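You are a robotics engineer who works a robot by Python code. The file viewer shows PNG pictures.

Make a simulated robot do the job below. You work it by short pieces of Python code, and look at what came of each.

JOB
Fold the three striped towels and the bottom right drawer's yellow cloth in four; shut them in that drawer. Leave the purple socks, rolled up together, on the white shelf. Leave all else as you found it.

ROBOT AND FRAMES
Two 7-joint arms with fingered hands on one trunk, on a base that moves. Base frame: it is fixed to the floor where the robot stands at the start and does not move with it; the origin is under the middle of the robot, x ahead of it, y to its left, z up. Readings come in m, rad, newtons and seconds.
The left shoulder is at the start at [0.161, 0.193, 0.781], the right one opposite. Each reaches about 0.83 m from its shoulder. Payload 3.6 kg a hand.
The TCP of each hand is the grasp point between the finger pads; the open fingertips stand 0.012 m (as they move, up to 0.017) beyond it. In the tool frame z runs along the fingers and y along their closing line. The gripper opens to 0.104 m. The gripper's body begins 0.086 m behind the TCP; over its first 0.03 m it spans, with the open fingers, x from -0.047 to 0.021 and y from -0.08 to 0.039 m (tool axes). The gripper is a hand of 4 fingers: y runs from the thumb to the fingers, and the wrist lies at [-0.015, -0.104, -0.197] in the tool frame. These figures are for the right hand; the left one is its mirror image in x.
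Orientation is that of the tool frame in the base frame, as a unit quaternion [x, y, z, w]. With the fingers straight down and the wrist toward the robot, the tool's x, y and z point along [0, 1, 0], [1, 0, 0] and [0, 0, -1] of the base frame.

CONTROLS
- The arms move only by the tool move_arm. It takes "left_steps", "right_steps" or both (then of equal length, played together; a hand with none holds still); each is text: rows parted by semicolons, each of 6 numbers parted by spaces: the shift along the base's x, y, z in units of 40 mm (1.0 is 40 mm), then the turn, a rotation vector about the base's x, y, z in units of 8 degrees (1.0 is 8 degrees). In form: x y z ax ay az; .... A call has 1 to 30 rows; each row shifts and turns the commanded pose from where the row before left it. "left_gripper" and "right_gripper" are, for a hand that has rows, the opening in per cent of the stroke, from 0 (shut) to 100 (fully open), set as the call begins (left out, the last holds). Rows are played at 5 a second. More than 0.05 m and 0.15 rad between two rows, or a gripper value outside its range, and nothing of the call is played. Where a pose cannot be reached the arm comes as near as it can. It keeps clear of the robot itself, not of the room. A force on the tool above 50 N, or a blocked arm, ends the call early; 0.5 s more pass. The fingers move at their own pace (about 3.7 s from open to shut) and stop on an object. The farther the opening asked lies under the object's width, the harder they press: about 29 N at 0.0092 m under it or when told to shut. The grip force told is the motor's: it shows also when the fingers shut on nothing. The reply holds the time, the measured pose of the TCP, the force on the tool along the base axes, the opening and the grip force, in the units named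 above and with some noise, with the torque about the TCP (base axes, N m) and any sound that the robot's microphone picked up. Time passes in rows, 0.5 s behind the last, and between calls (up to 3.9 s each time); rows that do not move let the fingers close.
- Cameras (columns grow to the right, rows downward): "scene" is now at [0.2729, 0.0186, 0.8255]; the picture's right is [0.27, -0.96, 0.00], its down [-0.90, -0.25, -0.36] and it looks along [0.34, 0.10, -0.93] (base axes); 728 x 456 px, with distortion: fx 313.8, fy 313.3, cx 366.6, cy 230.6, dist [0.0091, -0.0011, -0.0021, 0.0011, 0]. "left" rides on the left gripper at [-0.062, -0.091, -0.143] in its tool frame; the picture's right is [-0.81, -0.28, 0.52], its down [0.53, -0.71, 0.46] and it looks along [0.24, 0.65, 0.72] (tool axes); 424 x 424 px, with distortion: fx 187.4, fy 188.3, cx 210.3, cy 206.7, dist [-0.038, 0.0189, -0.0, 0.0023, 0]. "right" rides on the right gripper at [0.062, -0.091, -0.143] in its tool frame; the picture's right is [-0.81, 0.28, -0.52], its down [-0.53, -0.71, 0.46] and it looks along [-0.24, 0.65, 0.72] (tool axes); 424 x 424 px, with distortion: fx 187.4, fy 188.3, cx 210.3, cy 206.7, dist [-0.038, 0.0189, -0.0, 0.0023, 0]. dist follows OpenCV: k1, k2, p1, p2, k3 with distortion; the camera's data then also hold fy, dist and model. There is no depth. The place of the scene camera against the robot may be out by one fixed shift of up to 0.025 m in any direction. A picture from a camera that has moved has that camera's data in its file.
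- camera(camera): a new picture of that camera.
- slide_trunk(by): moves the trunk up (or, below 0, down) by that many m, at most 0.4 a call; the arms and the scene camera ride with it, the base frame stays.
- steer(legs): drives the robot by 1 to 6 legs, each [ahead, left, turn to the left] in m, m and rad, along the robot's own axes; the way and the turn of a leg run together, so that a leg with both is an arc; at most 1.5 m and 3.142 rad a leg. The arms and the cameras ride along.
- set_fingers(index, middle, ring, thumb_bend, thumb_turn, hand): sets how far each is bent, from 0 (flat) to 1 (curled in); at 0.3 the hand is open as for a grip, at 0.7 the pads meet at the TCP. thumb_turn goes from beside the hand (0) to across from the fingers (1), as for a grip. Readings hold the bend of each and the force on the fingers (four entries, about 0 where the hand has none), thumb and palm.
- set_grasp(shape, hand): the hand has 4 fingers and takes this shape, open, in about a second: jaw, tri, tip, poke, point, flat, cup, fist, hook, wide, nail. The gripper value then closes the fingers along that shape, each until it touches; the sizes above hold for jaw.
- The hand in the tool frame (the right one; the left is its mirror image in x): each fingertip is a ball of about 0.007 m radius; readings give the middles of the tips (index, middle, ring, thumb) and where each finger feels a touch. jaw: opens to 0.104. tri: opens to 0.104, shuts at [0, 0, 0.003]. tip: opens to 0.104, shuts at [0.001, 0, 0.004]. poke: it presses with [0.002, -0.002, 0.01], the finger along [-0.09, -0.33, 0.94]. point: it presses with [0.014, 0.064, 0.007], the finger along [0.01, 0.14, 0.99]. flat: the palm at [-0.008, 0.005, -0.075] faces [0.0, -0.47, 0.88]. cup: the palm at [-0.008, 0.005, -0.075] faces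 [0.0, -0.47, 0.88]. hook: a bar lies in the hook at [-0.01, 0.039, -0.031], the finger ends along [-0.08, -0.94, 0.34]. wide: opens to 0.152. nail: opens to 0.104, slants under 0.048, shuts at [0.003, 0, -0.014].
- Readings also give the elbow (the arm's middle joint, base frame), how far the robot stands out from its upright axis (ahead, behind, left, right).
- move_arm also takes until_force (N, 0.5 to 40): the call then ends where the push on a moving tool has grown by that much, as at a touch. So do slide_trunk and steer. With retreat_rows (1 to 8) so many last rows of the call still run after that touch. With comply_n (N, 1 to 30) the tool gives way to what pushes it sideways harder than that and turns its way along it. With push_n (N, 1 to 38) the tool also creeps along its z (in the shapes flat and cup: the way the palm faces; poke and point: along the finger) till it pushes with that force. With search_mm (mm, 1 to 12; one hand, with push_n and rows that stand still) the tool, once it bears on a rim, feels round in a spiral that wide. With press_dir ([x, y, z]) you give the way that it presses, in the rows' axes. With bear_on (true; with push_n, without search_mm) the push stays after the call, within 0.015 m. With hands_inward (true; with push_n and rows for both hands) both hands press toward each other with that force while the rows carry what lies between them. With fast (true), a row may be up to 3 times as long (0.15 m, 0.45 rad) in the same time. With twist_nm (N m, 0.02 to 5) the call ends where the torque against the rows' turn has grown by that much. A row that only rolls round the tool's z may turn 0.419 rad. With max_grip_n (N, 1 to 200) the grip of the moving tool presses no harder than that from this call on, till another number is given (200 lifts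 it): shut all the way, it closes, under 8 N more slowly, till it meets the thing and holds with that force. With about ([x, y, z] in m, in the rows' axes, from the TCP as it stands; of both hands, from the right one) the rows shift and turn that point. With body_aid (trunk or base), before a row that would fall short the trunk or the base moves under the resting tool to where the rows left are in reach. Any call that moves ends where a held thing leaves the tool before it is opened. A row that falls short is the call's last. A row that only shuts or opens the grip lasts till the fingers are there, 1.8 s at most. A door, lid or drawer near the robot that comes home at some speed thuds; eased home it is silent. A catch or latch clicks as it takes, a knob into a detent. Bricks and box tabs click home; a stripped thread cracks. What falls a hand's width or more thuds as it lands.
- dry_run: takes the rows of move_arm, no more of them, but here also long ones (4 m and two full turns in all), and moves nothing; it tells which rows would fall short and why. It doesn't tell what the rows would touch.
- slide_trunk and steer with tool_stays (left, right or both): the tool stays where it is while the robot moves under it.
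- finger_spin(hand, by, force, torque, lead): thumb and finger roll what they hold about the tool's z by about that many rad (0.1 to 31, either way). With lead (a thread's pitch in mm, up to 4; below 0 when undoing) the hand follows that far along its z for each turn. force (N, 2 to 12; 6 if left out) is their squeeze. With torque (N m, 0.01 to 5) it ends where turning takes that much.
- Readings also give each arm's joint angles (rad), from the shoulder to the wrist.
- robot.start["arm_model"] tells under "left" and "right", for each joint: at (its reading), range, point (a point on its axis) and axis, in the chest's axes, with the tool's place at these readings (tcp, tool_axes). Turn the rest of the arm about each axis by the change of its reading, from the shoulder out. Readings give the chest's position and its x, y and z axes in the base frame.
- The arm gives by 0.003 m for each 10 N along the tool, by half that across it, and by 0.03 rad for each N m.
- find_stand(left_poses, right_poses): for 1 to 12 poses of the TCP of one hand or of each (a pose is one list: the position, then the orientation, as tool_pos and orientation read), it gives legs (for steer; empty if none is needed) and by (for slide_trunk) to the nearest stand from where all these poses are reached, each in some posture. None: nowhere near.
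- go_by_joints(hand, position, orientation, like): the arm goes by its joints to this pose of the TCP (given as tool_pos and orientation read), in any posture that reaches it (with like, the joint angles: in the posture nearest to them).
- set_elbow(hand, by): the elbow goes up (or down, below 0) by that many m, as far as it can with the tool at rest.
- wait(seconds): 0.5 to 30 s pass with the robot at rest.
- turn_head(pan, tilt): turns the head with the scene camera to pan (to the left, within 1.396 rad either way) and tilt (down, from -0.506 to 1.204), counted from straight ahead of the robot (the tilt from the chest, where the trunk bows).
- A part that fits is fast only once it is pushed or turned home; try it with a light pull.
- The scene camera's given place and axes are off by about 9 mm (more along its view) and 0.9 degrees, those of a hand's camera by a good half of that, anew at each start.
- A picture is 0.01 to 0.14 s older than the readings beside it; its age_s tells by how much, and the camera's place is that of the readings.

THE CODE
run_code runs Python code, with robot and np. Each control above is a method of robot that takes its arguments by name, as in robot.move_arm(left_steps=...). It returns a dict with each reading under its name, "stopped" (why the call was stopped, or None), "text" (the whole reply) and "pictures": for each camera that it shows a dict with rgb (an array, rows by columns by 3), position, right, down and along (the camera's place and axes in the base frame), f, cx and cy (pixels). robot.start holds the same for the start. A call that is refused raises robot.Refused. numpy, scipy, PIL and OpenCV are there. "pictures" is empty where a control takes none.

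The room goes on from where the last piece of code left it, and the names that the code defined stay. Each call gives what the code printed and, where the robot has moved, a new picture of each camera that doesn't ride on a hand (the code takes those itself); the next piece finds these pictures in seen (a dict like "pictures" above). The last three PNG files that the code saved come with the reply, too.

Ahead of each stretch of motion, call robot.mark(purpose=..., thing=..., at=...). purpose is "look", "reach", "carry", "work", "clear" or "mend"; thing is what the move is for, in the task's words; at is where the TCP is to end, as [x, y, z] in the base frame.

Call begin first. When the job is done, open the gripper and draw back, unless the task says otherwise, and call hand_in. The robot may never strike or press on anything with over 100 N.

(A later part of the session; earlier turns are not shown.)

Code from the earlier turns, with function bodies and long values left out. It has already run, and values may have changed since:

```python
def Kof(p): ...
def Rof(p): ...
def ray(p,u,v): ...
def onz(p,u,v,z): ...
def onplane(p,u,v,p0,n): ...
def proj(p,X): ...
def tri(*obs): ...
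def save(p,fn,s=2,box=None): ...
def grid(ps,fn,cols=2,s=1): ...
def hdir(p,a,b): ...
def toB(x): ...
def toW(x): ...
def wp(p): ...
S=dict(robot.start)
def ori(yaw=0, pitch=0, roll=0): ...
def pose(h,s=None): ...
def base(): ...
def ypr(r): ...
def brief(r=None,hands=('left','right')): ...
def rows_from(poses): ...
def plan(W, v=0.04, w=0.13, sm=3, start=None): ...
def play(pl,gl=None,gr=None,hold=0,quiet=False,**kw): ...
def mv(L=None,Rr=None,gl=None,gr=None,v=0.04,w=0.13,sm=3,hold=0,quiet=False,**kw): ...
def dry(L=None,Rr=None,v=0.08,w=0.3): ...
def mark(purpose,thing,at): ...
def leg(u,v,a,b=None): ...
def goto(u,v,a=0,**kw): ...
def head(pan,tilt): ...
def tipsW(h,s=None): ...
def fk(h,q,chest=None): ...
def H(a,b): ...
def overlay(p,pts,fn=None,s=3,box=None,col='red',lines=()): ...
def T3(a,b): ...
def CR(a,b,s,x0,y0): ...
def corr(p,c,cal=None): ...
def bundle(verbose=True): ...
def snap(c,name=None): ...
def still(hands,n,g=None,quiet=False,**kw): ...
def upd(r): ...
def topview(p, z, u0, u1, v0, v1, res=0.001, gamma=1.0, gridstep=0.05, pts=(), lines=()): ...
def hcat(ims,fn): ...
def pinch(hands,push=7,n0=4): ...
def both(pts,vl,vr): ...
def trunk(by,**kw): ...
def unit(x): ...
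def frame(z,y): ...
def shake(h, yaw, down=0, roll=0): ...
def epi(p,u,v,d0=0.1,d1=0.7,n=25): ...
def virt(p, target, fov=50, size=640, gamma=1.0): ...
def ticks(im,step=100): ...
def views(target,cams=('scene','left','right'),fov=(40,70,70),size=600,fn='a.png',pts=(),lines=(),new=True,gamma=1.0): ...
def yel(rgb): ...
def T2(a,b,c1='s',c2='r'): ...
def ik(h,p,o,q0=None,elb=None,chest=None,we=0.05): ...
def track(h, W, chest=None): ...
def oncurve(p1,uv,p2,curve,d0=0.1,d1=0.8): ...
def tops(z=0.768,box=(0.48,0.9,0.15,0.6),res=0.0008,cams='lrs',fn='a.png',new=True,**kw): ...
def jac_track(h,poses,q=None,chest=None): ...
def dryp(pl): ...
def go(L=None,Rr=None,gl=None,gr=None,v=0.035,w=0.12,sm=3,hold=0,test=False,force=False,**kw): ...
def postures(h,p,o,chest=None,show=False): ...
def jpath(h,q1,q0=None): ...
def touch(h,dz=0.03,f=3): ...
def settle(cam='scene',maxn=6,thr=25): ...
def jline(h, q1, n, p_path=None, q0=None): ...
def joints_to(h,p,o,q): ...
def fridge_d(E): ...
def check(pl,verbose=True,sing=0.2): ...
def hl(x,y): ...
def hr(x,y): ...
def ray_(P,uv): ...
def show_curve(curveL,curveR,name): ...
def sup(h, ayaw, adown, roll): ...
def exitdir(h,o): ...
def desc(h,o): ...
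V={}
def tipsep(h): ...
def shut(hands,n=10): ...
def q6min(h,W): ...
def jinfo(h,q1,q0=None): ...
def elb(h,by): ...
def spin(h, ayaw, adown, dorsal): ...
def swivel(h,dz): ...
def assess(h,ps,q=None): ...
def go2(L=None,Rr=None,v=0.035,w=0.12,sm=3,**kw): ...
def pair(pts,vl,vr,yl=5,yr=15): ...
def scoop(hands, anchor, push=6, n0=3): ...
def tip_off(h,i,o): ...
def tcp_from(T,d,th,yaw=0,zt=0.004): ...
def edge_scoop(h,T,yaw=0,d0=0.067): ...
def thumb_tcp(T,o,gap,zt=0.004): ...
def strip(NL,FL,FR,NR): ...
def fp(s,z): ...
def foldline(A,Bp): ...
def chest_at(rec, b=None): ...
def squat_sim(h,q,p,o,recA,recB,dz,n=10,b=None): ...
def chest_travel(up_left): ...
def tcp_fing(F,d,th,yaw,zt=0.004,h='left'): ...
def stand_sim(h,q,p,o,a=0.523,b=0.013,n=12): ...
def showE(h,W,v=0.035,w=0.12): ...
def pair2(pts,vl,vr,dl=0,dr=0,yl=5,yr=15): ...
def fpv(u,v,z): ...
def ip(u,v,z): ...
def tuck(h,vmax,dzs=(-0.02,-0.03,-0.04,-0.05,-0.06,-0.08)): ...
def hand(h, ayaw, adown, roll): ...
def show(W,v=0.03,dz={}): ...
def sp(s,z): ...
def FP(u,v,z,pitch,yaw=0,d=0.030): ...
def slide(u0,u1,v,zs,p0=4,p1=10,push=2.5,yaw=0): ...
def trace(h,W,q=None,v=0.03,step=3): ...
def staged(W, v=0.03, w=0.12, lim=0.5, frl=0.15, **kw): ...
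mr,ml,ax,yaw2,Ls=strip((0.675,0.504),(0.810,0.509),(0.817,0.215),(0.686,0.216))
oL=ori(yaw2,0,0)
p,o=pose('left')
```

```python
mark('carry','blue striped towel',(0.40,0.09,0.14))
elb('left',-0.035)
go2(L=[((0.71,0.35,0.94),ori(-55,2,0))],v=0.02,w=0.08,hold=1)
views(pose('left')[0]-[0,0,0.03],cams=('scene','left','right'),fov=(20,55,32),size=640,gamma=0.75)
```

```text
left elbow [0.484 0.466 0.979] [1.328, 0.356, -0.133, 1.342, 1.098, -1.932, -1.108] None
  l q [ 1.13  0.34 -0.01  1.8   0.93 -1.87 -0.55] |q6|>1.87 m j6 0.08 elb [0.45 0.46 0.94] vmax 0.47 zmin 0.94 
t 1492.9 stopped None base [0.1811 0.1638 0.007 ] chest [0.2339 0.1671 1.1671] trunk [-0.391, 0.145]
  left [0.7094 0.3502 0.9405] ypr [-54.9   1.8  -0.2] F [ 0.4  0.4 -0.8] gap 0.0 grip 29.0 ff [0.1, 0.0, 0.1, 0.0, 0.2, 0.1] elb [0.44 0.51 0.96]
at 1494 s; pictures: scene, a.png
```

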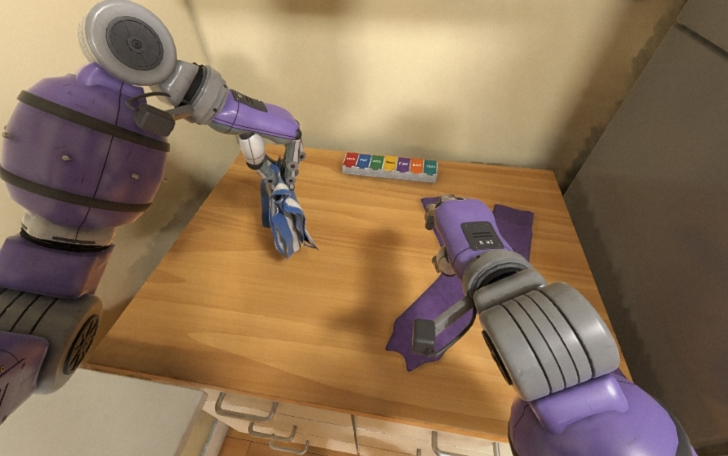

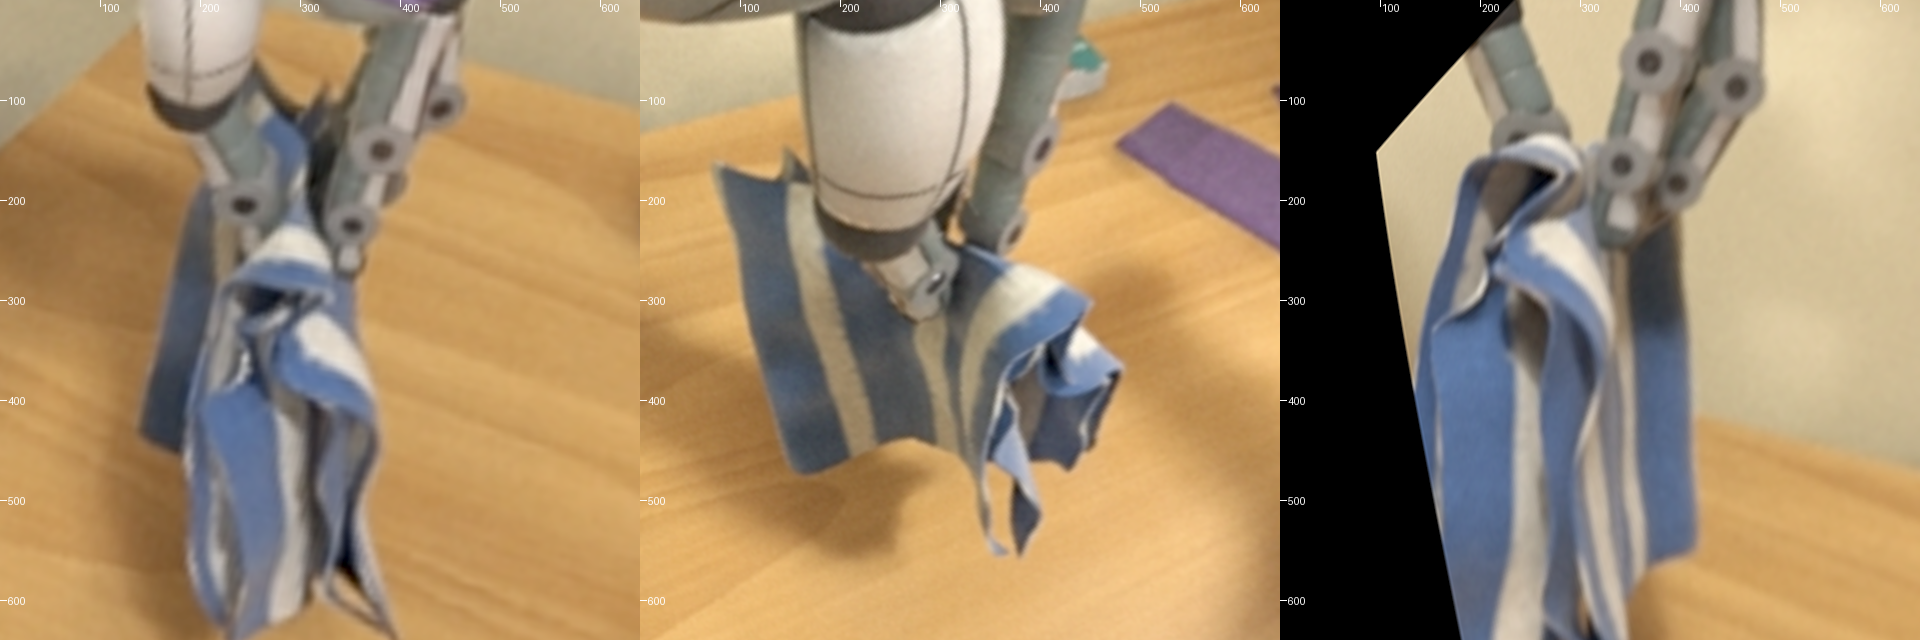

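```python
go2(L=[((0.68,0.32,0.97),ori(-5,12,0))],v=0.025,w=0.1)
print('leant' in S['text'])
goto(-0.195,0.038,0.0); print('leant' in S['text'])
Lw=[((0.35,0.165,0.83),ori(8,26,0))]; Rw=[((0.33,-0.014,0.76),ori(-3,25,0))]
mark('reach','bottom right drawer',(0.457,0.03,0.201))
go2(L=Lw,Rr=Rw,v=0.03,gr=27)
tuck('left',0.25)
if toW(np.array(S['left_elbow']))[1]<0.275:
    r=trunk(-0.13); print('leant' in S['text'])
    if not r['stopped'] and toW(np.array(S['left_elbow']))[1]<0.29:
        r=trunk(-0.25); print('leant' in S['text'])
```

```text
l q [ 0.99  0.39 -0.27  2.34  0.32 -1.83  0.43] |q6|>1.68 m j4 0.17 elb [0.41 0.47 0.91] vmax 0.51 zmin 0.91 
t 1496.2 stopped None base [0.1811 0.1638 0.007 ] chest [0.234  0.167  1.1671] trunk [-0.391, 0.145]
  left [0.68   0.3192 0.9704] ypr [-5.1 12.   0.2] F [ 1.   0.6 -0.2] gap 0.0 grip 29.6 ff [0.0, 0.1, 0.0, 0.0, 0.0, 0.1] elb [0.41 0.47 0.91]
False
t 1499.0 stopped None base [-0.19    0.0369 -0.008 ] chest [-0.1351  0.0409  1.1671] trunk [-0.391, 0.145]
  left [0.3133 0.1878 0.9705] ypr [-5.9 11.9  0.2] F [ 1.   0.2 -0.5] gap 0.0 grip 29.6 ff [0.0, 0.0, 0.0, 0.0, 0.0, 0.1] elb [0.05 0.34 0.91]
  right [ 0.2951 -0.0117  0.8997] ypr [12.9 31.  -0. ] F [-1.3 -1.8  1.3] gap 0.0372 grip 0.1 ff [0.0, 0.1, 0.1, 0.0, 0.0, 0.0] elb [-0.07 -0.22  0.86]
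False
  l q [ 0.63  0.29 -0.49  2.08 -0.39 -1.19  0.75] |q6|>1.19 m j4 0.18 elb [-0.05  0.31  0.86] vmax 0.34 zmin 0.86 
  r q [ 0.49  0.06 -0.5   1.89 -0.57 -0.93  0.69] |q6|>0.93 m j4 0.18 elb [-0.1  -0.16  0.84] fr 0.34 
t 1501.3 stopped None base [-0.1904  0.0368 -0.008 ] chest [-0.1349  0.0409  1.1668] trunk [-0.391, 0.145]
  left [0.3498 0.1643 0.8294] ypr [ 7.9 26.   0.1] F [ 1.1 -0.1  0.1] gap 0.0 grip 29.3 ff [0.0, 0.1, 0.0, 0.0, 0.0, 0.0] elb [-0.05  0.31  0.86]
  right [ 0.3295 -0.0139  0.7598] ypr [-3.1 25.  -0.1] F [-1.  -1.8  0.7] gap 0.0268 grip 0.0 ff [0.0, 0.1, 0.0, 0.0, 0.0, 0.0] elb [-0.07 -0.2   0.85]
tuck -0.014 [-0.087  0.225  0.845]
left elbow [-0.072  0.269  0.849] [0.562, 0.15, -0.374, 2.077, -0.412, -1.129, 0.583] None
t 1504.5 stopped None base [-0.1904  0.0368 -0.008 ] chest [-0.1123  0.0408  1.0453] trunk [-0.261, 0.275]
  left [0.3501 0.1647 0.7003] ypr [ 7.8 26.   0.1] F [ 1.6  0.4 -0.4] gap 0.0 grip 28.9 ff [0.0, 0.0, 0.0, 0.0, 0.1, 0.1] elb [-0.1   0.19  0.72]
  right [ 0.3298 -0.0141  0.6308] ypr [-3.  25.  -0.1] F [-0.8 -2.   0.7] gap 0.0268 grip 0.1 ff [0.0, 0.1, 0.0, 0.1, 0.0, 0.0] elb [-0.12 -0.1   0.73]
[0.57, 0.29, 0.26, 0.26] [0.8003, 0.1049, -0.5904]
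False
t 1508.2 stopped None base [-0.1904  0.0368 -0.008 ] chest [-0.0419  0.0404  0.7942] trunk [-0.011, 0.525]
  left [0.3499 0.1653 0.4501] ypr [ 7.7 25.8  0.2] F [1.5 0.3 0. ] gap 0.0 grip 29.2 ff [0.1, 0.0, 0.0, 0.0, 0.0, 0.1] elb [-0.06  0.29  0.47]
  right [ 0.3297 -0.0142  0.3808] ypr [-3.  25.  -0.1] F [-1.  -1.8  0.9] gap 0.0268 grip 0.0 ff [0.0, 0.0, 0.0, 0.0, 0.1, 0.0] elb [-0.06 -0.22  0.47]
[0.57, 0.29, 0.32, 0.33] [0.6677, 0.0875, -0.7393]
False
at 1508 s; pictures: scene
```

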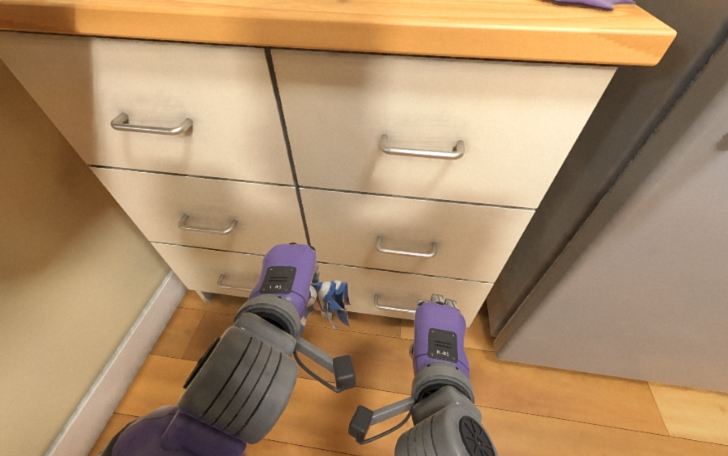

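```python
def open_drawer():
    go2(L=[((0.36,0.185,0.47),ori(8,26,0))],Rr=[((0.405,0.029,0.25),ori(-3,42,0))],v=0.025)
    r=go2(Rr=[((0.457,0.030,0.201),ori(-1,44,0))],v=0.008,sm=1,until_force=6)
    if np.linalg.norm(pose('right')[0]-[0.457,0.03,0.201])>0.008: print('NOT THERE'); return False
    shut(['right'],7)
    if S['right_finger forces'][0]<5: print('NO HANDLE'); return False
    mark('work','bottom right drawer: open',(0.157,0.03,0.201))
    p,o=pose('right'); pl=plan({'right':[(p-[0.12,0,0],None)]},0.012,0.1,2); assert dryp(pl)
    r=play(pl,until_force=30)
    if r['stopped'] or S['right_finger forces'][0]<5: return False
    r=upd(robot.steer(legs=[[-0.18,0,0]],until_force=15)); brief(); return True
print(open_drawer())
```

```text
l q [ 0.68  0.26 -0.38  2.38 -0.43 -1.21  0.61] |q6|>1.16 m j4 0.14 elb [-0.05  0.3   0.47] vmax 0.30 zmin 0.47 
  r q [ 0.9   0.05 -0.81  1.15 -1.61 -0.81  1.96] |q6|>0.76 m j4 0.43 elb [ 0.01 -0.15  0.47] fr 0.35 
t 1510.8 stopped None base [-0.1904  0.0368 -0.008 ] chest [-0.0419  0.0404  0.7944] trunk [-0.011, 0.525]
  left [0.3603 0.1846 0.4697] ypr [ 8.  26.2 -0.1] F [ 1.4  0.2 -0.2] gap 0.0 grip 28.9 ff [0.0, 0.1, 0.1, 0.1, 0.0, 0.0] elb [-0.05  0.3   0.48]
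  right [0.4055 0.0297 0.2495] ypr [-2.8 41.9  0.4] F [-0.9 -1.6  1.3] gap 0.0268 grip 0.1 ff [0.0, 0.0, 0.0, 0.1, 0.1, 0.0] elb [ 0.04 -0.17  0.48]
  r q [ 1.29 -0.21 -1.25  0.19 -1.61 -0.95  2.66] |q6|>0.94 m j4 0.15 elb [ 0.11 -0.06  0.52] fr 0.31 
t 1514.3 stopped None base [-0.1905  0.0369 -0.008 ] chest [-0.0421  0.0403  0.7945] trunk [-0.011, 0.525]
  right [0.4567 0.0294 0.2026] ypr [-1.2 44.4 -0.2] F [-5.  -0.7  1.6] gap 0.0263 grip 0.2 ff [0.1, 3.8, 0.0, 0.1, 0.0, 0.0] elb [ 0.11 -0.07  0.51]
t 1516.9 stopped None base [-0.1904  0.0368 -0.008 ] chest [-0.041   0.0405  0.7943] trunk [-0.011, 0.525]
  right [0.4581 0.0278 0.1999] ypr [-0.9 43.7 -0.4] F [ 9.   1.9 -7.1] gap 0.0 grip 28.9 ff [16.6, 6.4, 5.2, 0.0, 27.3, 0.1] elb [ 0.11 -0.07  0.51]
  tipsep right [0.0123 0.0121 0.0148]
DRY: right hand would fall short: row 8 (row 8: the arm would meet the robot's body; short by 0.009 m and 0.0 rad; no clear posture reaches the last pose from here; it does with the base 0.0 m ahead and 0.1 to the left; it does with the tool turned by [-0.07, 0.524, 0.0] rad about the base axes; with body_aid the robot looks for a place from which the rows are in reach)
Traceback (most recent call last):
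  File "code460", line 12, in <module>
    print(open_drawer())
          ~~~~~~~~~~~^^
  File "code460", line 8, in open_drawer
    p,o=pose('right'); pl=plan({'right':[(p-[0.12,0,0],None)]},0.012,0.1,2); assert dryp(pl)
                                                                                    ~~~~^^^^
AssertionError
at 1517 s; pictures: scene
```

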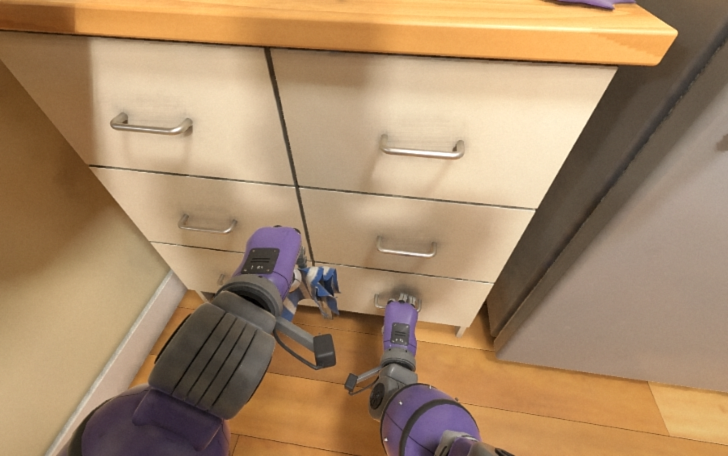

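```python
p,o=pose('right')
pl=plan({'right':[(p-[0.06,0,0],None)]},0.012,0.1,2); assert dryp(pl)
r=play(pl,until_force=30)
pl=plan({'right':[(p-[0.12,0,0],None)]},0.012,0.1,2)
if not dryp(pl):
    elb('right',0.02); pl=plan({'right':[(p-[0.12,0,0],None)]},0.012,0.1,2)
if dryp(pl):
    r=play(pl,until_force=30)
    if not r['stopped']: r=upd(robot.steer(legs=[[-0.18,0,0]],until_force=15)); brief()
```

```text
t 1519.8 stopped None base [-0.1904  0.0368 -0.008 ] chest [-0.0413  0.0404  0.7945] trunk [-0.011, 0.525]
  right [0.4017 0.028  0.1978] ypr [-0.9 43.9 -0.4] F [11.9 -0.3 -2.6] gap 0.0 grip 29.1 ff [17.3, 7.0, 5.7, 0.0, 25.3, 0.0] elb [ 0.07 -0.14  0.48]
t 1523.6 stopped None base [-0.1904  0.0368 -0.008 ] chest [-0.0411  0.0404  0.7943] trunk [-0.011, 0.525]
  right [0.3383 0.0278 0.1981] ypr [-1.1 43.8 -0.5] F [11.6  0.3 -7.7] gap 0.0 grip 28.7 ff [17.1, 7.6, 5.0, 0.0, 27.0, 0.0] elb [ 0.1  -0.16  0.5 ]
t 1527.8 stopped None base [-0.3695  0.0402 -0.006 ] chest [-0.2214  0.0415  0.7943] trunk [-0.011, 0.526]
  left [0.1802 0.1862 0.469 ] ypr [ 8.1 26.1 -0.1] F [ 1.4  0.5 -0.3] gap 0.0 grip 28.8 ff [0.0, 0.0, 0.0, 0.0, 0.0, 0.1] elb [-0.23  0.3   0.48]
  right [0.1583 0.0279 0.1979] ypr [-1.  43.9 -0.5] F [10.4 -2.1 -6.6] gap 0.0 grip 29.3 ff [16.7, 7.0, 5.0, 0.0, 26.4, 0.0] elb [-0.08 -0.16  0.5 ]
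at 1528 s; pictures: scene
```

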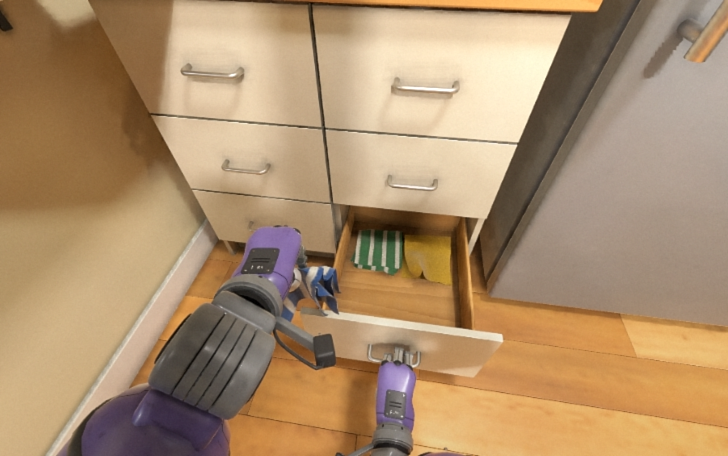

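```python
def to_lay():
    mark('clear','bottom right drawer',(0.04,-0.165,0.39))
    still(['right'],5,g=27,quiet=True)
    p,o=pose('right'); z=o.as_matrix()[:,2]; pl_=pose('left')[0]
    Rw=[(p-0.045*z,o),((0.11,-0.01,0.30),ori(8,25,0)),((0.035,-0.165,0.39),ori(28,10,0))]
    for zt,pp in [(0.46,-1),(0.453,-3)]:
        Lw=[(pl_+[-0.005,0,0],ori(8,24,0)),((0.135,0.18,zt+0.004),ori(5,10,0)),((0.105,0.168,zt),ori(0,pp,0))]
        if go(L=Lw,Rr=Rw,v=[0.012,0.03,0.03],test=True): break
    go(L=Lw,Rr=Rw,v=[0.012,0.03,0.03])
to_lay()
mark('carry','blue striped towel',(0.38,0.095,0.145))
goto(-0.088,0.008,0.0); print('leant' in S['text'])
head(0.0,1.1)
Lw=[((0.33,0.11,0.38),ori(0,-10,0)),((0.29,0.095,0.30),ori(0,-22,0))]
go(L=Lw,v=0.022,hold=3)
views([0.28,0.095,0.22],cams=('scene','left','right'),fov=(28,70,36),size=620,gamma=0.8)
```

```text
l q [ 0.81  0.23 -0.33  2.49 -0.04 -1.8   0.4 ] |q6|>1.21 m j4 0.02 elb [-0.19  0.29  0.47] vmax 0.30 zmin 0.47 
  r q [ 1.96  1.46 -2.18  2.42 -0.41 -0.64  1.54] |q6|>0.64 m j4 0.09 elb [-0.16 -0.46  0.74] fr 0.43 
test True True
  l q [ 0.81  0.23 -0.33  2.49 -0.04 -1.8   0.4 ] |q6|>1.21 m j4 0.02 elb [-0.19  0.29  0.47] vmax 0.30 zmin 0.47 
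  r q [ 1.96  1.46 -2.18  2.42 -0.41 -0.64  1.54] |q6|>0.64 m j4 0.09 elb [-0.16 -0.46  0.74] fr 0.43 
t 1535.6 stopped None base [-0.3694  0.0402 -0.006 ] chest [-0.2219  0.0416  0.7941] trunk [-0.011, 0.526]
  left [0.1047 0.168  0.4599] ypr [ 0.2 -1.1 -0.2] F [ 0.8  0.7 -0.8] gap 0.0 grip 28.6 ff [0.1, 0.0, 0.0, 0.0, 0.0, 0.0] elb [-0.19  0.29  0.47]
  right [ 0.0362 -0.1643  0.397 ] ypr [28.  10.2  0.2] F [-0.9 -1.6  0.5] gap 0.0273 grip 0.0 ff [0.0, 0.1, 0.1, 0.0, 0.0, 0.1] elb [-0.17 -0.46  0.74]
t 1537.8 stopped None base [-0.0925  0.0117 -0.001 ] chest [0.0575 0.0105 0.7941] trunk [-0.01, 0.526]
  left [0.3834 0.1386 0.46  ] ypr [ 0.4 -1.1 -0.1] F [ 0.4  0.7 -0.8] gap 0.0 grip 28.8 ff [0.1, 0.0, 0.0, 0.0, 0.0, 0.1] elb [0.09 0.26 0.47]
  right [ 0.317  -0.1939  0.3966] ypr [28.3 10.3  0.2] F [-0.6 -1.4  0.5] gap 0.0273 grip 0.2 ff [0.0, 0.0, 0.0, 0.1, 0.0, 0.1] elb [ 0.11 -0.49  0.74]
False
  l q [ 0.57  0.18 -0.46  2.15 -0.08 -1.61  0.48] |q6|>1.61 m j4 0.03 elb [0.02 0.25 0.47] vmax 0.26 zmin 0.47 
t 1542.2 stopped None base [-0.0895  0.0108 -0.    ] chest [0.058  0.0105 0.7945] trunk [-0.01, 0.526]
  left [0.2897 0.0951 0.2997] ypr [  0.2 -21.9   0.1] F [ 0.2  0.9 -0.5] gap 0.0 grip 29.5 ff [0.0, 0.0, 0.0, 0.1, 0.1, 0.0] elb [0.02 0.26 0.48]
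at 1543 s; pictures: scene, a.png
```

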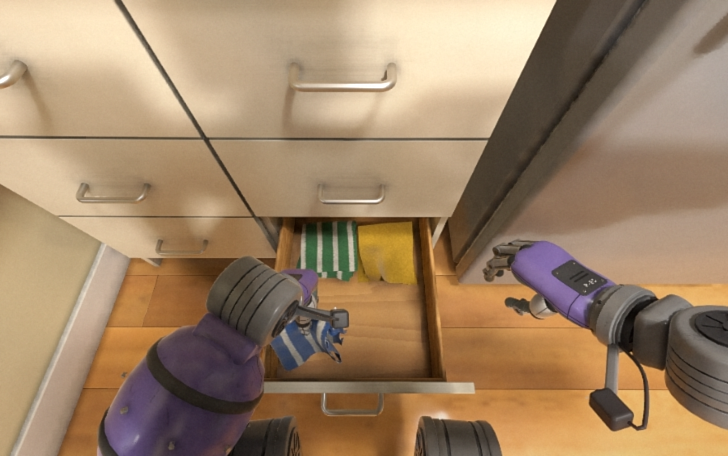

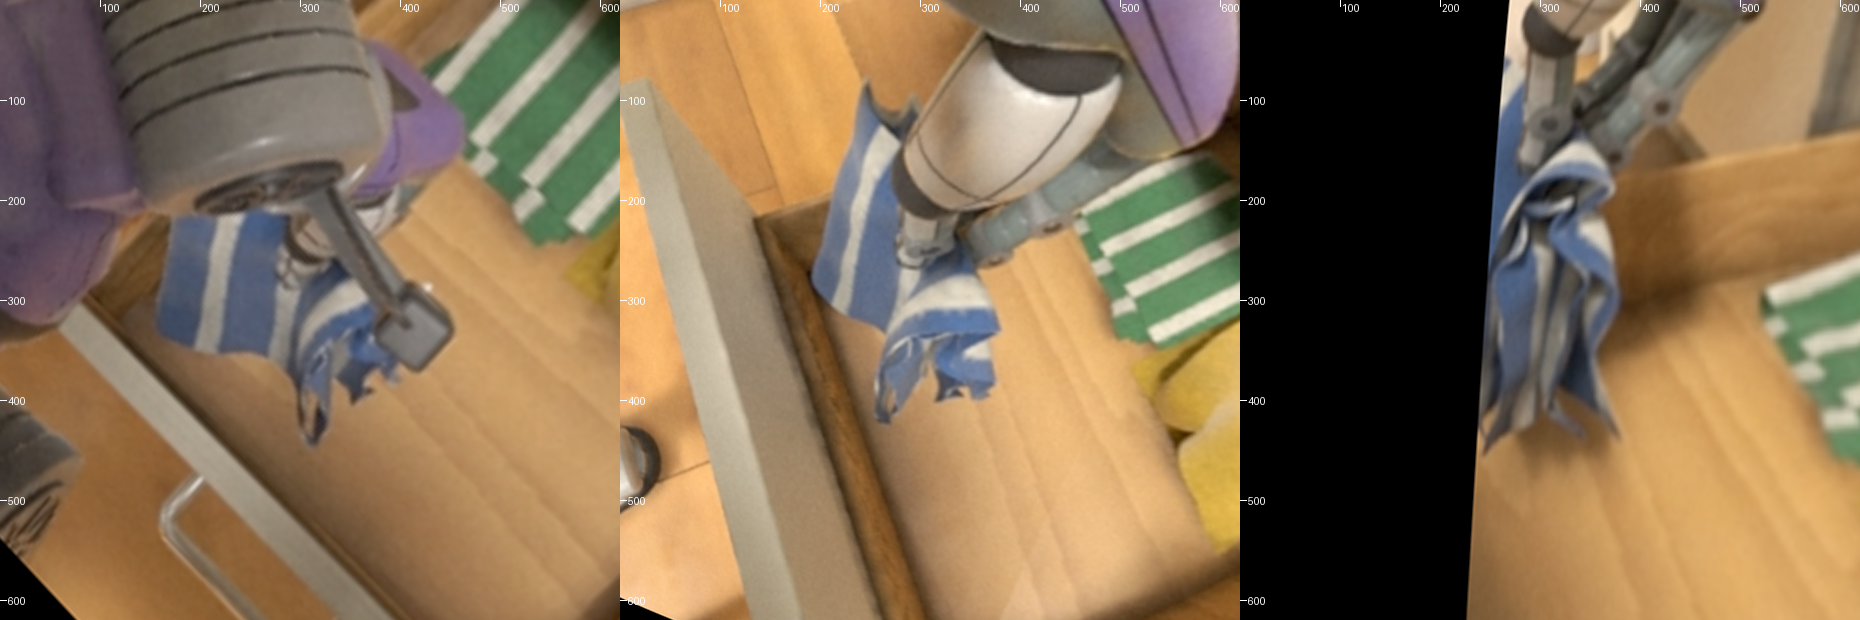

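```python
p=pose('left')[0]
for n_,obs in [('thumb corner',((V['s'],313,446),(V['l'],262,422),(V['r'],244,456))),('finger inner',((V['s'],357,403),(V['l'],317,400),(V['r'],345,438))),('finger outer',((V['s'],398,381),(V['l'],372,397),(V['r'],380,440))),
   ('thumb left bottom',((V['s'],160,338),(V['l'],192,283)))]:
    X,e=tri(*obs); print(n_,np.round(X-p,3),X.round(3),e)
tops(0.119,box=(0.18,0.50,-0.15,0.20),res=0.0007,cams='s',fn='b.png',new=False)
```

```text
thumb corner [-0.056 -0.048 -0.106] [0.233 0.047 0.194] [0.001, 0.0025, 0.0015]
finger inner [-0.019 -0.049 -0.109] [0.271 0.046 0.191] [0.0038, 0.0048, 0.0086]
finger outer [ 0.004 -0.056 -0.11 ] [0.294 0.039 0.19 ] [0.0036, 0.0043, 0.0007]
thumb left bottom [-0.071  0.049 -0.104] [0.219 0.144 0.196] [0.0013, 0.0013]
at 1543 s; pictures: b.png
```

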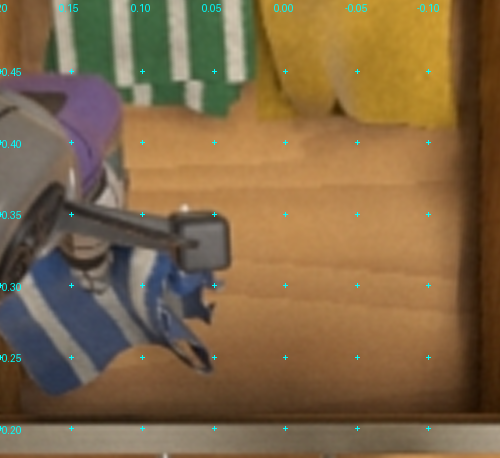

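```python
vL=0.088
Lw=[((0.268,vL,0.268),ori(0,-22,0)),((0.268,vL,0.236),ori(0,-22,0)),((0.30,vL,0.226),ori(0,-22,0)),((0.335,vL,0.211),ori(0,-22,0))]
Lw2=[((0.366,vL,0.184),ori(0,-20,0)),((0.386,vL,0.148),ori(0,-16,0))]
if go(L=Lw+Lw2,test=True):
    go(L=Lw,v=[0.014,0.01,0.009,0.009],sm=2)
    views([0.30,vL,0.15],cams=('scene','left','right'),fov=(24,70,28),size=620,gamma=0.8)
```

```text
l q [ 0.84  0.12 -0.51  1.36 -0.09 -0.99  0.57] |q6|>0.99 m j4 0.38 elb [0.1  0.23 0.47] vmax 0.26 zmin 0.47 
test True True
  l q [ 0.72  0.18 -0.51  1.73 -0.03 -1.32  0.54] |q6|>1.32 m j4 0.37 elb [0.06 0.24 0.47] vmax 0.26 zmin 0.47 
t 1547.4 stopped None base [-0.0895  0.0108 -0.    ] chest [0.058  0.0105 0.7943] trunk [-0.01, 0.526]
  left [0.3344 0.0874 0.2113] ypr [  0.1 -22.1   0.1] F [-0.2  0.6 -0.8] gap 0.0 grip 29.0 ff [0.1, 0.0, 0.0, 0.0, 0.0, 0.0] elb [0.08 0.27 0.47]
at 1547 s; pictures: scene, a.png
```

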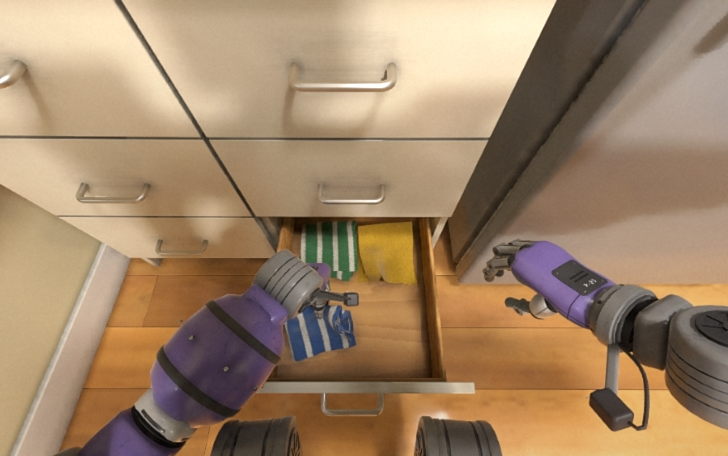

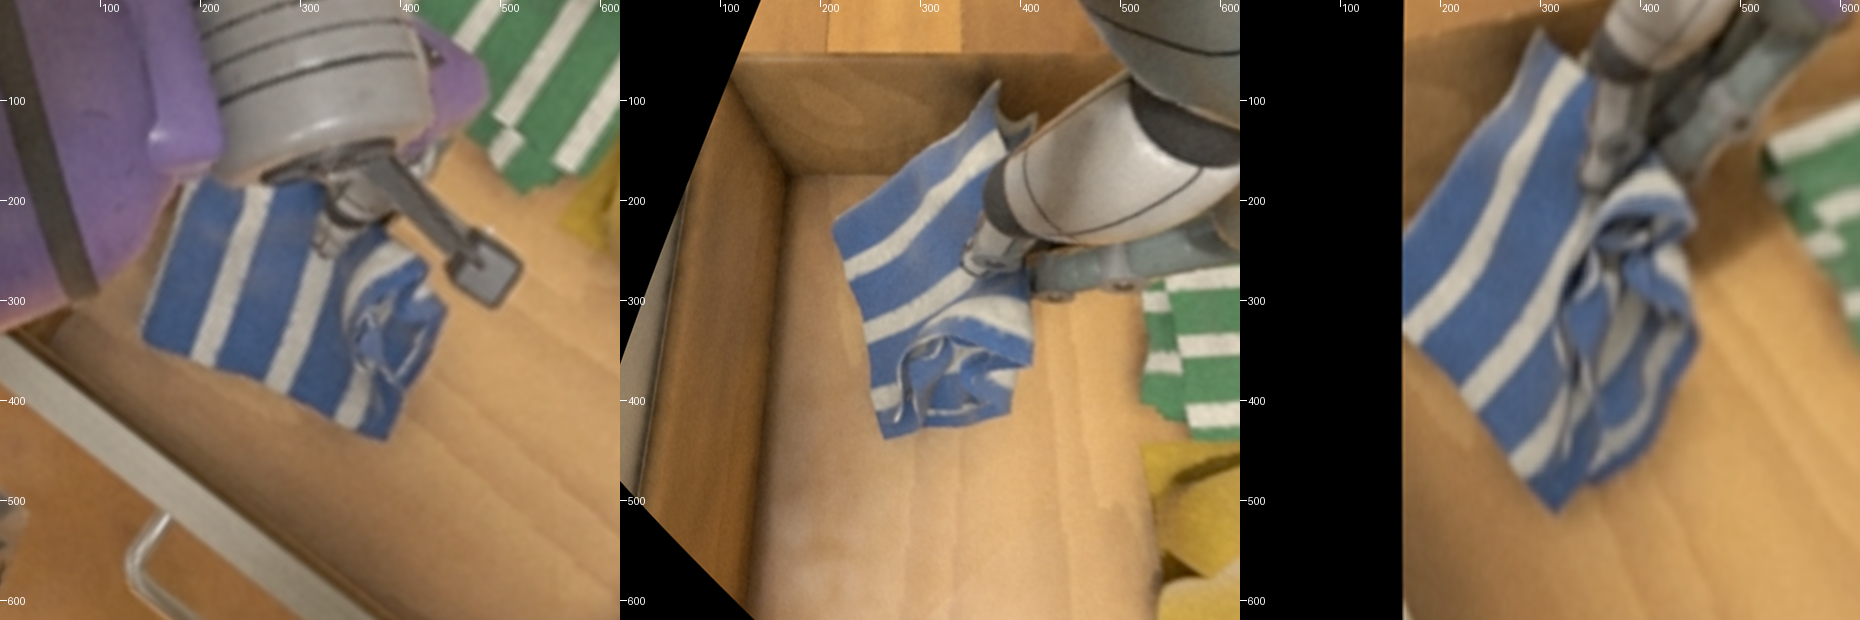

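```python
go(L=[((0.364,vL,0.184),ori(-2,-20,0)),((0.383,vL,0.148),ori(-4,-16,0))],v=0.009,sm=2,until_force=6)
mark('clear','blue striped towel',(0.34,0.13,0.31))
go(L=[((0.395,vL,0.148),ori(-4,-10,0)),((0.412,vL,0.156),ori(-3,-4,0))],gl=35,v=0.004,sm=1,hold=2)
views([0.35,0.09,0.135],cams=('scene','left','right'),fov=(22,66,26),size=560,gamma=0.8,fn='b.png')
go(L=[((0.412,vL,0.19),None),((0.39,vL+0.01,0.24),ori(-3,-3,0)),((0.34,0.12,0.31),ori(-3,-5,0))],v=[0.012,0.022,0.025])
views([0.33,0.09,0.135],cams=('scene','left','right'),fov=(20,42,24),size=620,gamma=0.8)
```

```text
l q [ 0.89  0.21 -0.65  1.37 -0.01 -0.98  0.62] |q6|>0.98 m j2 0.61 elb [0.11 0.25 0.47] vmax 0.27 zmin 0.47 
t 1551.1 stopped None base [-0.0895  0.0108 -0.    ] chest [0.0581 0.0105 0.7943] trunk [-0.01, 0.526]
  left [0.3833 0.0883 0.1474] ypr [ -4.2 -16.2  -0.1] F [ 0.   1.  -0.7] gap 0.0 grip 29.1 ff [0.1, 0.1, 0.1, 0.1, 0.0, 0.0] elb [0.11 0.25 0.47]
  l q [ 0.83  0.2  -0.62  1.39 -0.21 -0.8   0.73] |q6|>0.80 m j2 0.60 elb [0.1  0.25 0.47] vmax 0.25 zmin 0.47 
t 1553.3 stopped None base [-0.0895  0.0108 -0.    ] chest [0.058  0.0105 0.7943] trunk [-0.01, 0.526]
  left [0.4121 0.0877 0.1562] ypr [-3.1 -4.  -0.2] F [ 0.2  0.6 -0.5] gap 0.0372 grip 0.1 ff [0.0, 0.0, 0.0, 0.0, 0.1, 0.1] elb [0.09 0.25 0.47]
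  l q [ 0.59  0.42 -0.55  2.19 -0.11 -1.3   0.65] |q6|>0.81 m j4 0.32 elb [0.03 0.32 0.49] vmax 0.32 zmin 0.47 
t 1556.0 stopped None base [-0.0895  0.0108 -0.    ] chest [0.0581 0.0105 0.7942] trunk [-0.01, 0.526]
  left [0.3397 0.1202 0.31  ] ypr [-3.1 -4.8 -0. ] F [ 0.3  0.9 -0.8] gap 0.0372 grip 0.1 ff [0.0, 0.0, 0.1, 0.1, 0.1, 0.1] elb [0.03 0.32 0.49]
at 1556 s; pictures: scene, b.png, a.png
```

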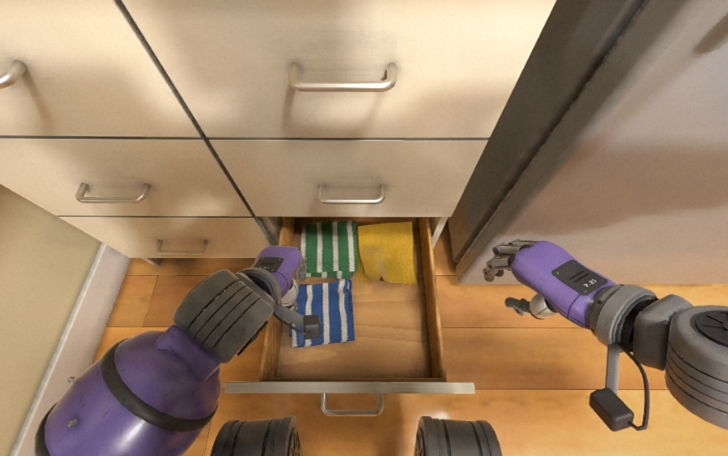

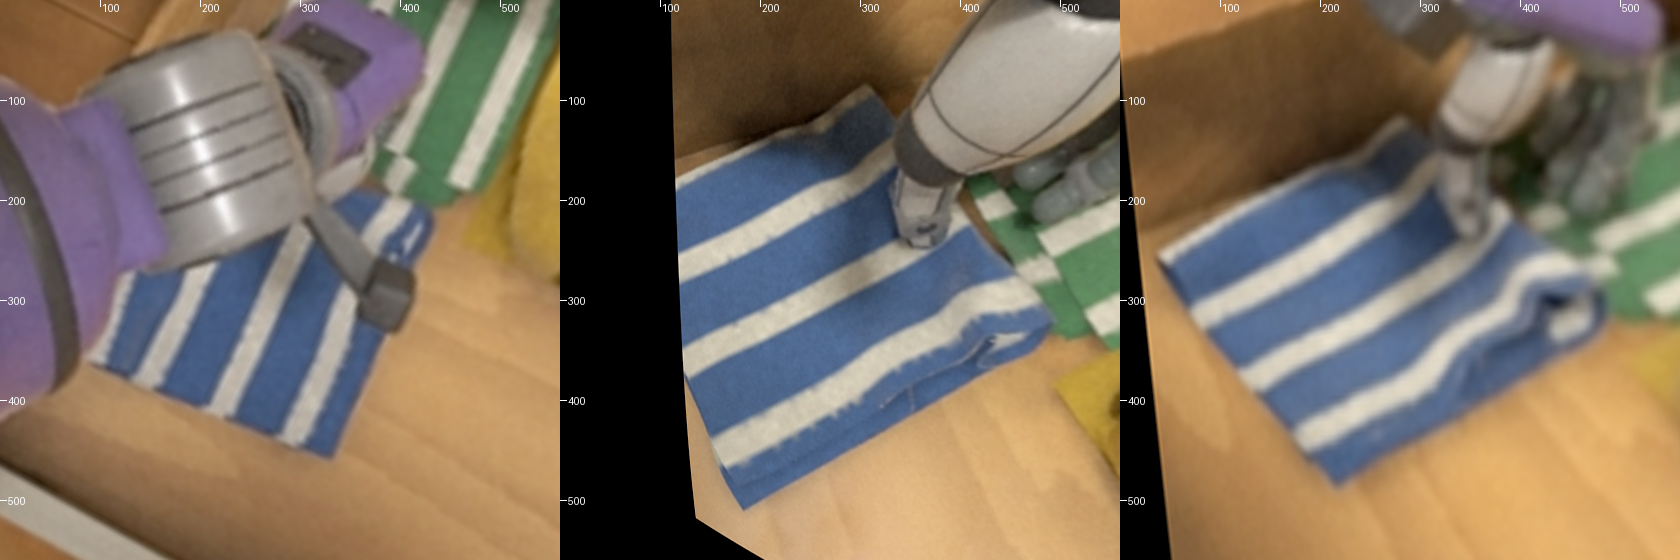

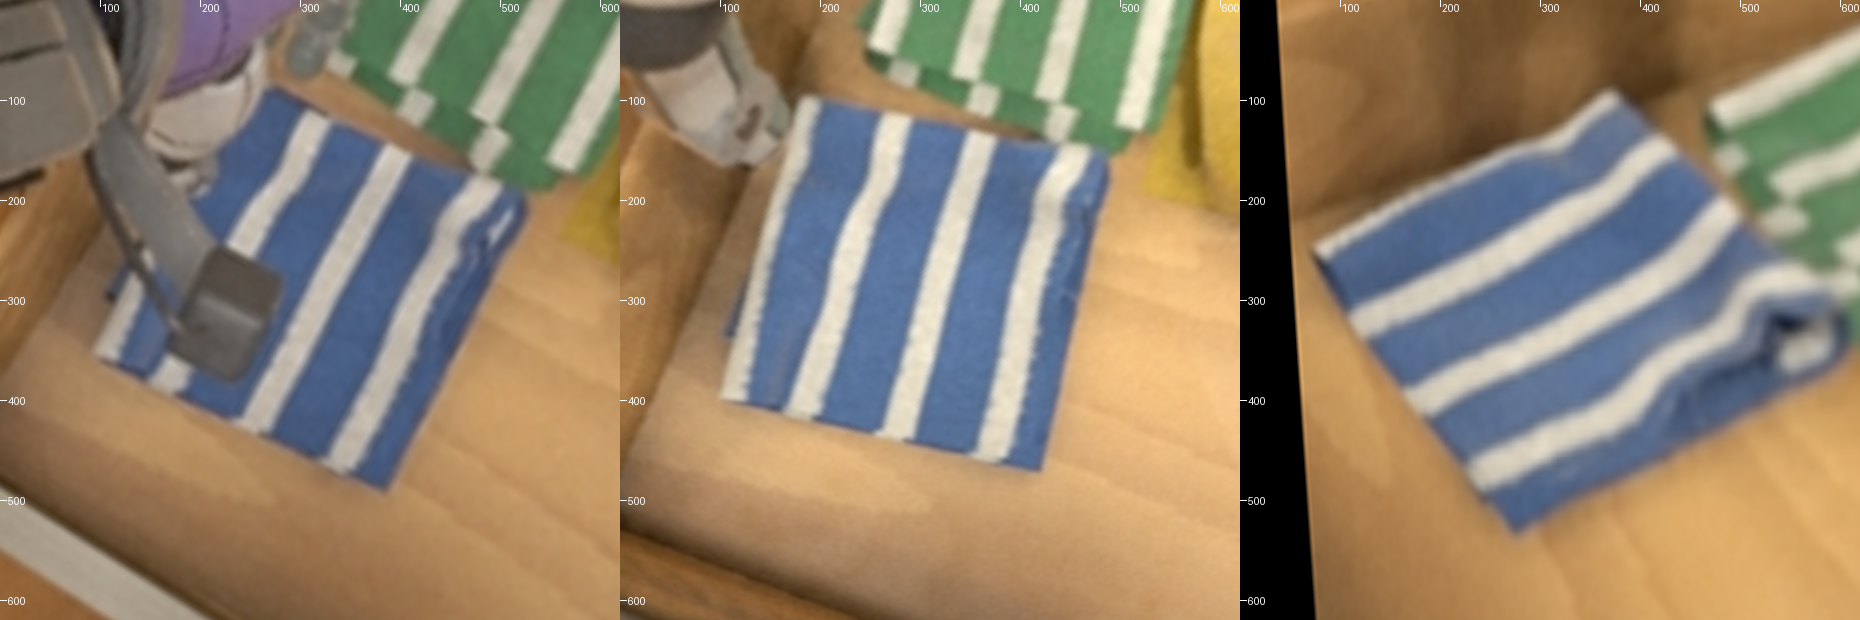

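```python
def shut_drawer():
    mark('reach','bottom right drawer',(0.135,0.025,0.285))
    go(L=[((0.30,0.07,0.35),ori(-4,-2,0)),((0.215,0.05,0.358),ori(-4,-5,0))],gl=8,v=0.03)
    r=upd(robot.steer(legs=[[-0.10,0,0]])); brief()
    for u0,yy,pp in [(0.133,0,-6),(0.136,4,-10),(0.14,4,-12)]:
        W1=[((u0,0.028,0.287),ori(yy,pp,0))]
        if go(L=W1,v=0.02,test=True): break
    go(L=W1,v=0.02)
    mark('work','shut the bottom right drawer',(0.454,0.04,0.27))
    r=go(L=[((0.23,0.028,0.280),ori(0,0,0)),((0.33,0.03,0.275),ori(0,18,0)),((0.436,0.04,0.27),ori(0,32,0))],v=0.02,until_force=28)
    if not r['stopped']: r=go(L=[((0.472,0.04,0.27),None)],v=0.0015,sm=1,until_force=10)
shut_drawer()
views([0.48,0.03,0.3],cams=('scene','left'),fov=(40,80),size=560)
```

```text
l q [ 0.34  0.34 -0.86  2.45 -0.56 -1.46  0.74] |q6|>1.31 m j4 0.06 elb [-0.05  0.29  0.5 ] vmax 0.32 zmin 0.49 
t 1558.0 stopped None base [-0.0895  0.0108 -0.    ] chest [0.058  0.0105 0.7944] trunk [-0.01, 0.526]
  left [0.2149 0.0502 0.3582] ypr [-3.8 -4.8  0.1] F [ 0.4  0.8 -0.8] gap 0.0073 grip 0.0 ff [0.0, 0.1, 0.0, 0.0, 0.0, 0.0] elb [-0.06  0.29  0.51]
t 1559.4 stopped None base [-0.191   0.0159 -0.    ] chest [-0.0427  0.0104  0.7943] trunk [-0.01, 0.526]
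  left [0.1145 0.0506 0.358 ] ypr [-3.8 -4.9  0.1] F [ 0.6  0.8 -0.4] gap 0.0073 grip 0.0 ff [0.1, 0.1, 0.0, 0.0, 0.0, 0.1] elb [-0.16  0.29  0.5 ]
  right [ 0.2169 -0.1941  0.3966] ypr [28.3 10.3  0.1] F [-0.7 -1.6  0.5] gap 0.0273 grip 0.0 ff [0.1, 0.0, 0.0, 0.1, 0.0, 0.0] elb [ 0.01 -0.49  0.74]
  l q [ 0.39  0.25 -0.83  2.15 -0.57 -1.31  0.86] |q6|>1.31 m j4 0.09 elb [-0.14  0.26  0.49] vmax 0.28 zmin 0.49 
test True True
  l q [ 0.39  0.25 -0.83  2.15 -0.57 -1.31  0.86] |q6|>1.31 m j4 0.09 elb [-0.14  0.26  0.49] vmax 0.28 zmin 0.49 
t 1562.9 stopped None base [-0.1914  0.0159 -0.    ] chest [-0.0431  0.0105  0.7943] trunk [-0.01, 0.526]
  left [0.1338 0.0281 0.2869] ypr [-0.3 -5.9 -0.1] F [ 0.2  0.7 -0.6] gap 0.0073 grip 0.1 ff [0.0, 0.0, 0.1, 0.0, 0.0, 0.0] elb [0.09 0.33 0.52]
  l q [ 1.5   0.35 -1.67  1.36 -0.63 -1.15  1.97] |q6|>1.15 m j6 0.36 elb [0.15 0.28 0.54] vmax 0.33 zmin 0.52 
t 1575.5 stopped None base [-0.1914  0.0159 -0.    ] chest [-0.0434  0.0103  0.7945] trunk [-0.01, 0.526]
  left [0.4304 0.0355 0.2695] ypr [ 0.  32.   0.2] F [-10.9  -5.1  -0.1] gap 0.0081 grip 0.0 ff [0.1, 12.5, 0.0, 0.0, 0.1, 0.0] elb [0.15 0.28 0.54]
  l q [ 1.54  0.3  -1.65  1.22 -0.61 -1.06  1.98] |q6|>1.06 m j2 0.70 elb [0.17 0.27 0.54] vmax 0.28 zmin 0.54 
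>> heard: thud
t 1580.3 stopped stopped in row 21 (left hand): the force on the tool changed by as much as was asked; the commanded pose now lies on the row's line, as far along as the tool got base [-0.1913  0.016  -0.    ] chest [-0.0433  0.0105  0.7945] trunk [-0.011, 0.526]
  left [0.4549 0.0386 0.2684] ypr [ 0.  32.3  0.1] F [-7.9  0.2  0. ] gap 0.0083 grip 0.0 ff [0.0, 9.5, 0.0, 0.0, 0.1, 0.0] elb [0.16 0.27 0.54]
at 1580 s; pictures: scene, a.png
```

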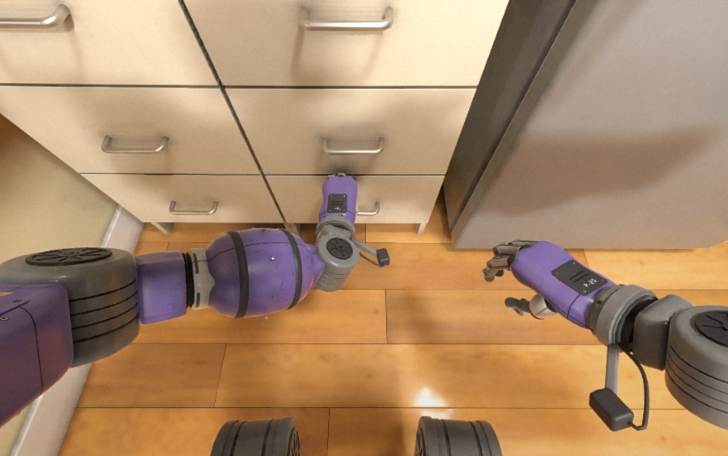

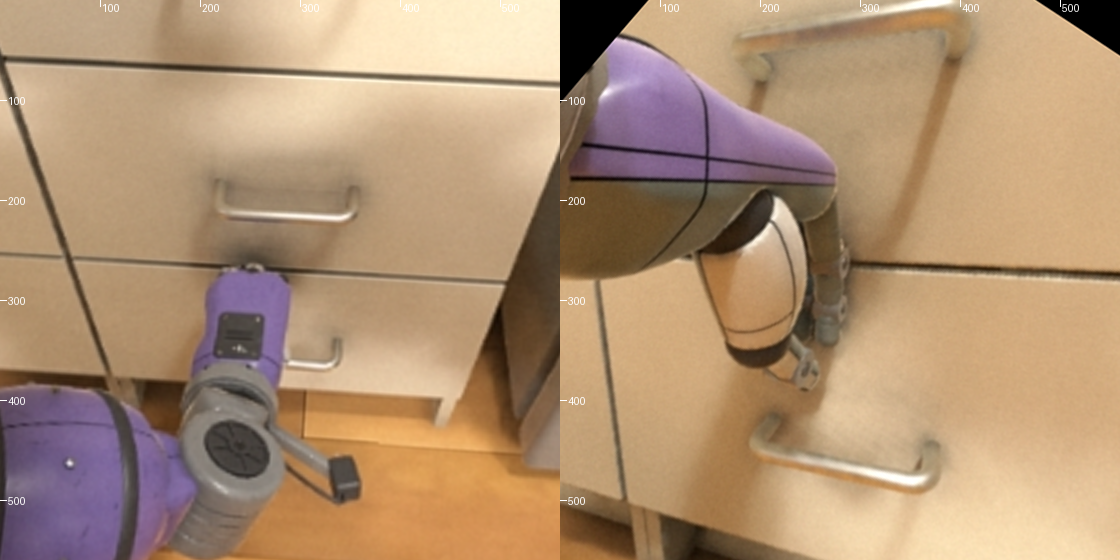

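```python
def stand_up():
    elb('right',-0.2)
    go(L=[((0.41,0.05,0.275),None),((0.35,0.125,0.42),ori(18,38))],Rr=[((0.25,-0.18,0.40),None),((0.285,-0.115,0.42),ori(15,30))],gl=55,gr=32)
    if toW(np.array(S['left_elbow']))[1]>0.26: tuck('left',0.24,dzs=(-0.02,-0.03,-0.04,-0.05,-0.06,-0.08,-0.1,-0.13,-0.16))
    r=trunk(0.15)
    if toW(np.array(S['left_elbow']))[1]>0.295: tuck('left',0.26)
    if toW(np.array(S['left_elbow']))[1]<0.30:
        r=trunk(0.36); print('leant' in S['text'])
mark('reach','red striped towel',(0.0,0.54,0.86))
stand_up()
head(0.95,0.85)
```

```text
>> right hand out of reach, approached as far as the arm can: row 1
right elbow [-0.085 -0.471  0.671] [0.126, 1.192, -0.143, 2.438, 0.154, -0.578, 0.726] None
  l q [ 1.42  0.62 -1.56  2.11 -0.69 -1.8   1.71] |q6|>1.12 m j6 0.20 elb [0.12 0.36 0.55] vmax 0.36 zmin 0.54 
  r q [ 0.34  0.58 -0.35  2.38 -0.31 -0.64  0.66] |q6|>0.60 m j4 0.08 elb [-0.13 -0.34  0.53] fr 0.26 
t 1585.7 stopped None base [-0.1914  0.0159 -0.    ] chest [-0.0432  0.0104  0.7944] trunk [-0.011, 0.526]
  left [0.3518 0.1255 0.4204] ypr [17.8 37.9  0.1] F [2.4 0.1 0.3] gap 0.0572 grip 0.2 ff [0.0, 0.0, 0.1, 0.0, 0.0, 0.0] elb [0.12 0.36 0.56]
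  right [ 0.2845 -0.1146  0.4195] ypr [15.  29.9 -0. ] F [-1.8 -1.5  1.3] gap 0.0304 grip 0.1 ff [0.0, 0.1, 0.0, 0.0, 0.0, 0.0] elb [-0.13 -0.34  0.53]
tuck -0.082 [-0.081  0.243  0.473]
left elbow [-0.047  0.283  0.477] [0.705, 0.319, -0.738, 2.108, -1.044, -1.215, 1.216] None
t 1589.7 stopped None base [-0.1913  0.0159 -0.    ] chest [-0.0857  0.0103  0.9416] trunk [-0.161, 0.376]
  left [0.352  0.1244 0.5695] ypr [17.7 37.8  0.1] F [2.1 0.3 0.4] gap 0.0572 grip 0.0 ff [0.0, 0.0, 0.0, 0.0, 0.0, 0.0] elb [-0.13  0.14  0.63]
  right [ 0.2849 -0.1152  0.5688] ypr [15.1 29.8  0.1] F [-1.7 -1.8  1.5] gap 0.0304 grip 0.1 ff [0.1, 0.0, 0.0, 0.0, 0.0, 0.0] elb [-0.15 -0.3   0.65]
[0.58, 0.3, 0.26, 0.38] [0.7394, 0.1022, -0.6655]
t 1594.7 stopped None base [-0.1914  0.0159 -0.    ] chest [-0.1939  0.0104  1.303 ] trunk [-0.521, 0.016]
  left [0.3512 0.1246 0.9275] ypr [17.9 37.6  0.2] F [2.4 0.3 0.8] gap 0.0572 grip 0.0 ff [0.1, 0.1, 0.0, 0.0, 0.0, 0.0] elb [-0.07  0.26  1.01]
  right [ 0.2844 -0.1152  0.927 ] ypr [15.  29.9  0.1] F [-1.6 -1.1  1.7] gap 0.0304 grip 0.0 ff [0.0, 0.1, 0.1, 0.0, 0.1, 0.0] elb [-0.16 -0.28  1.  ]
[0.58, 0.26, 0.32, 0.36] [0.9733, 0.1345, -0.1858]
False
at 1596 s; pictures: scene
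```

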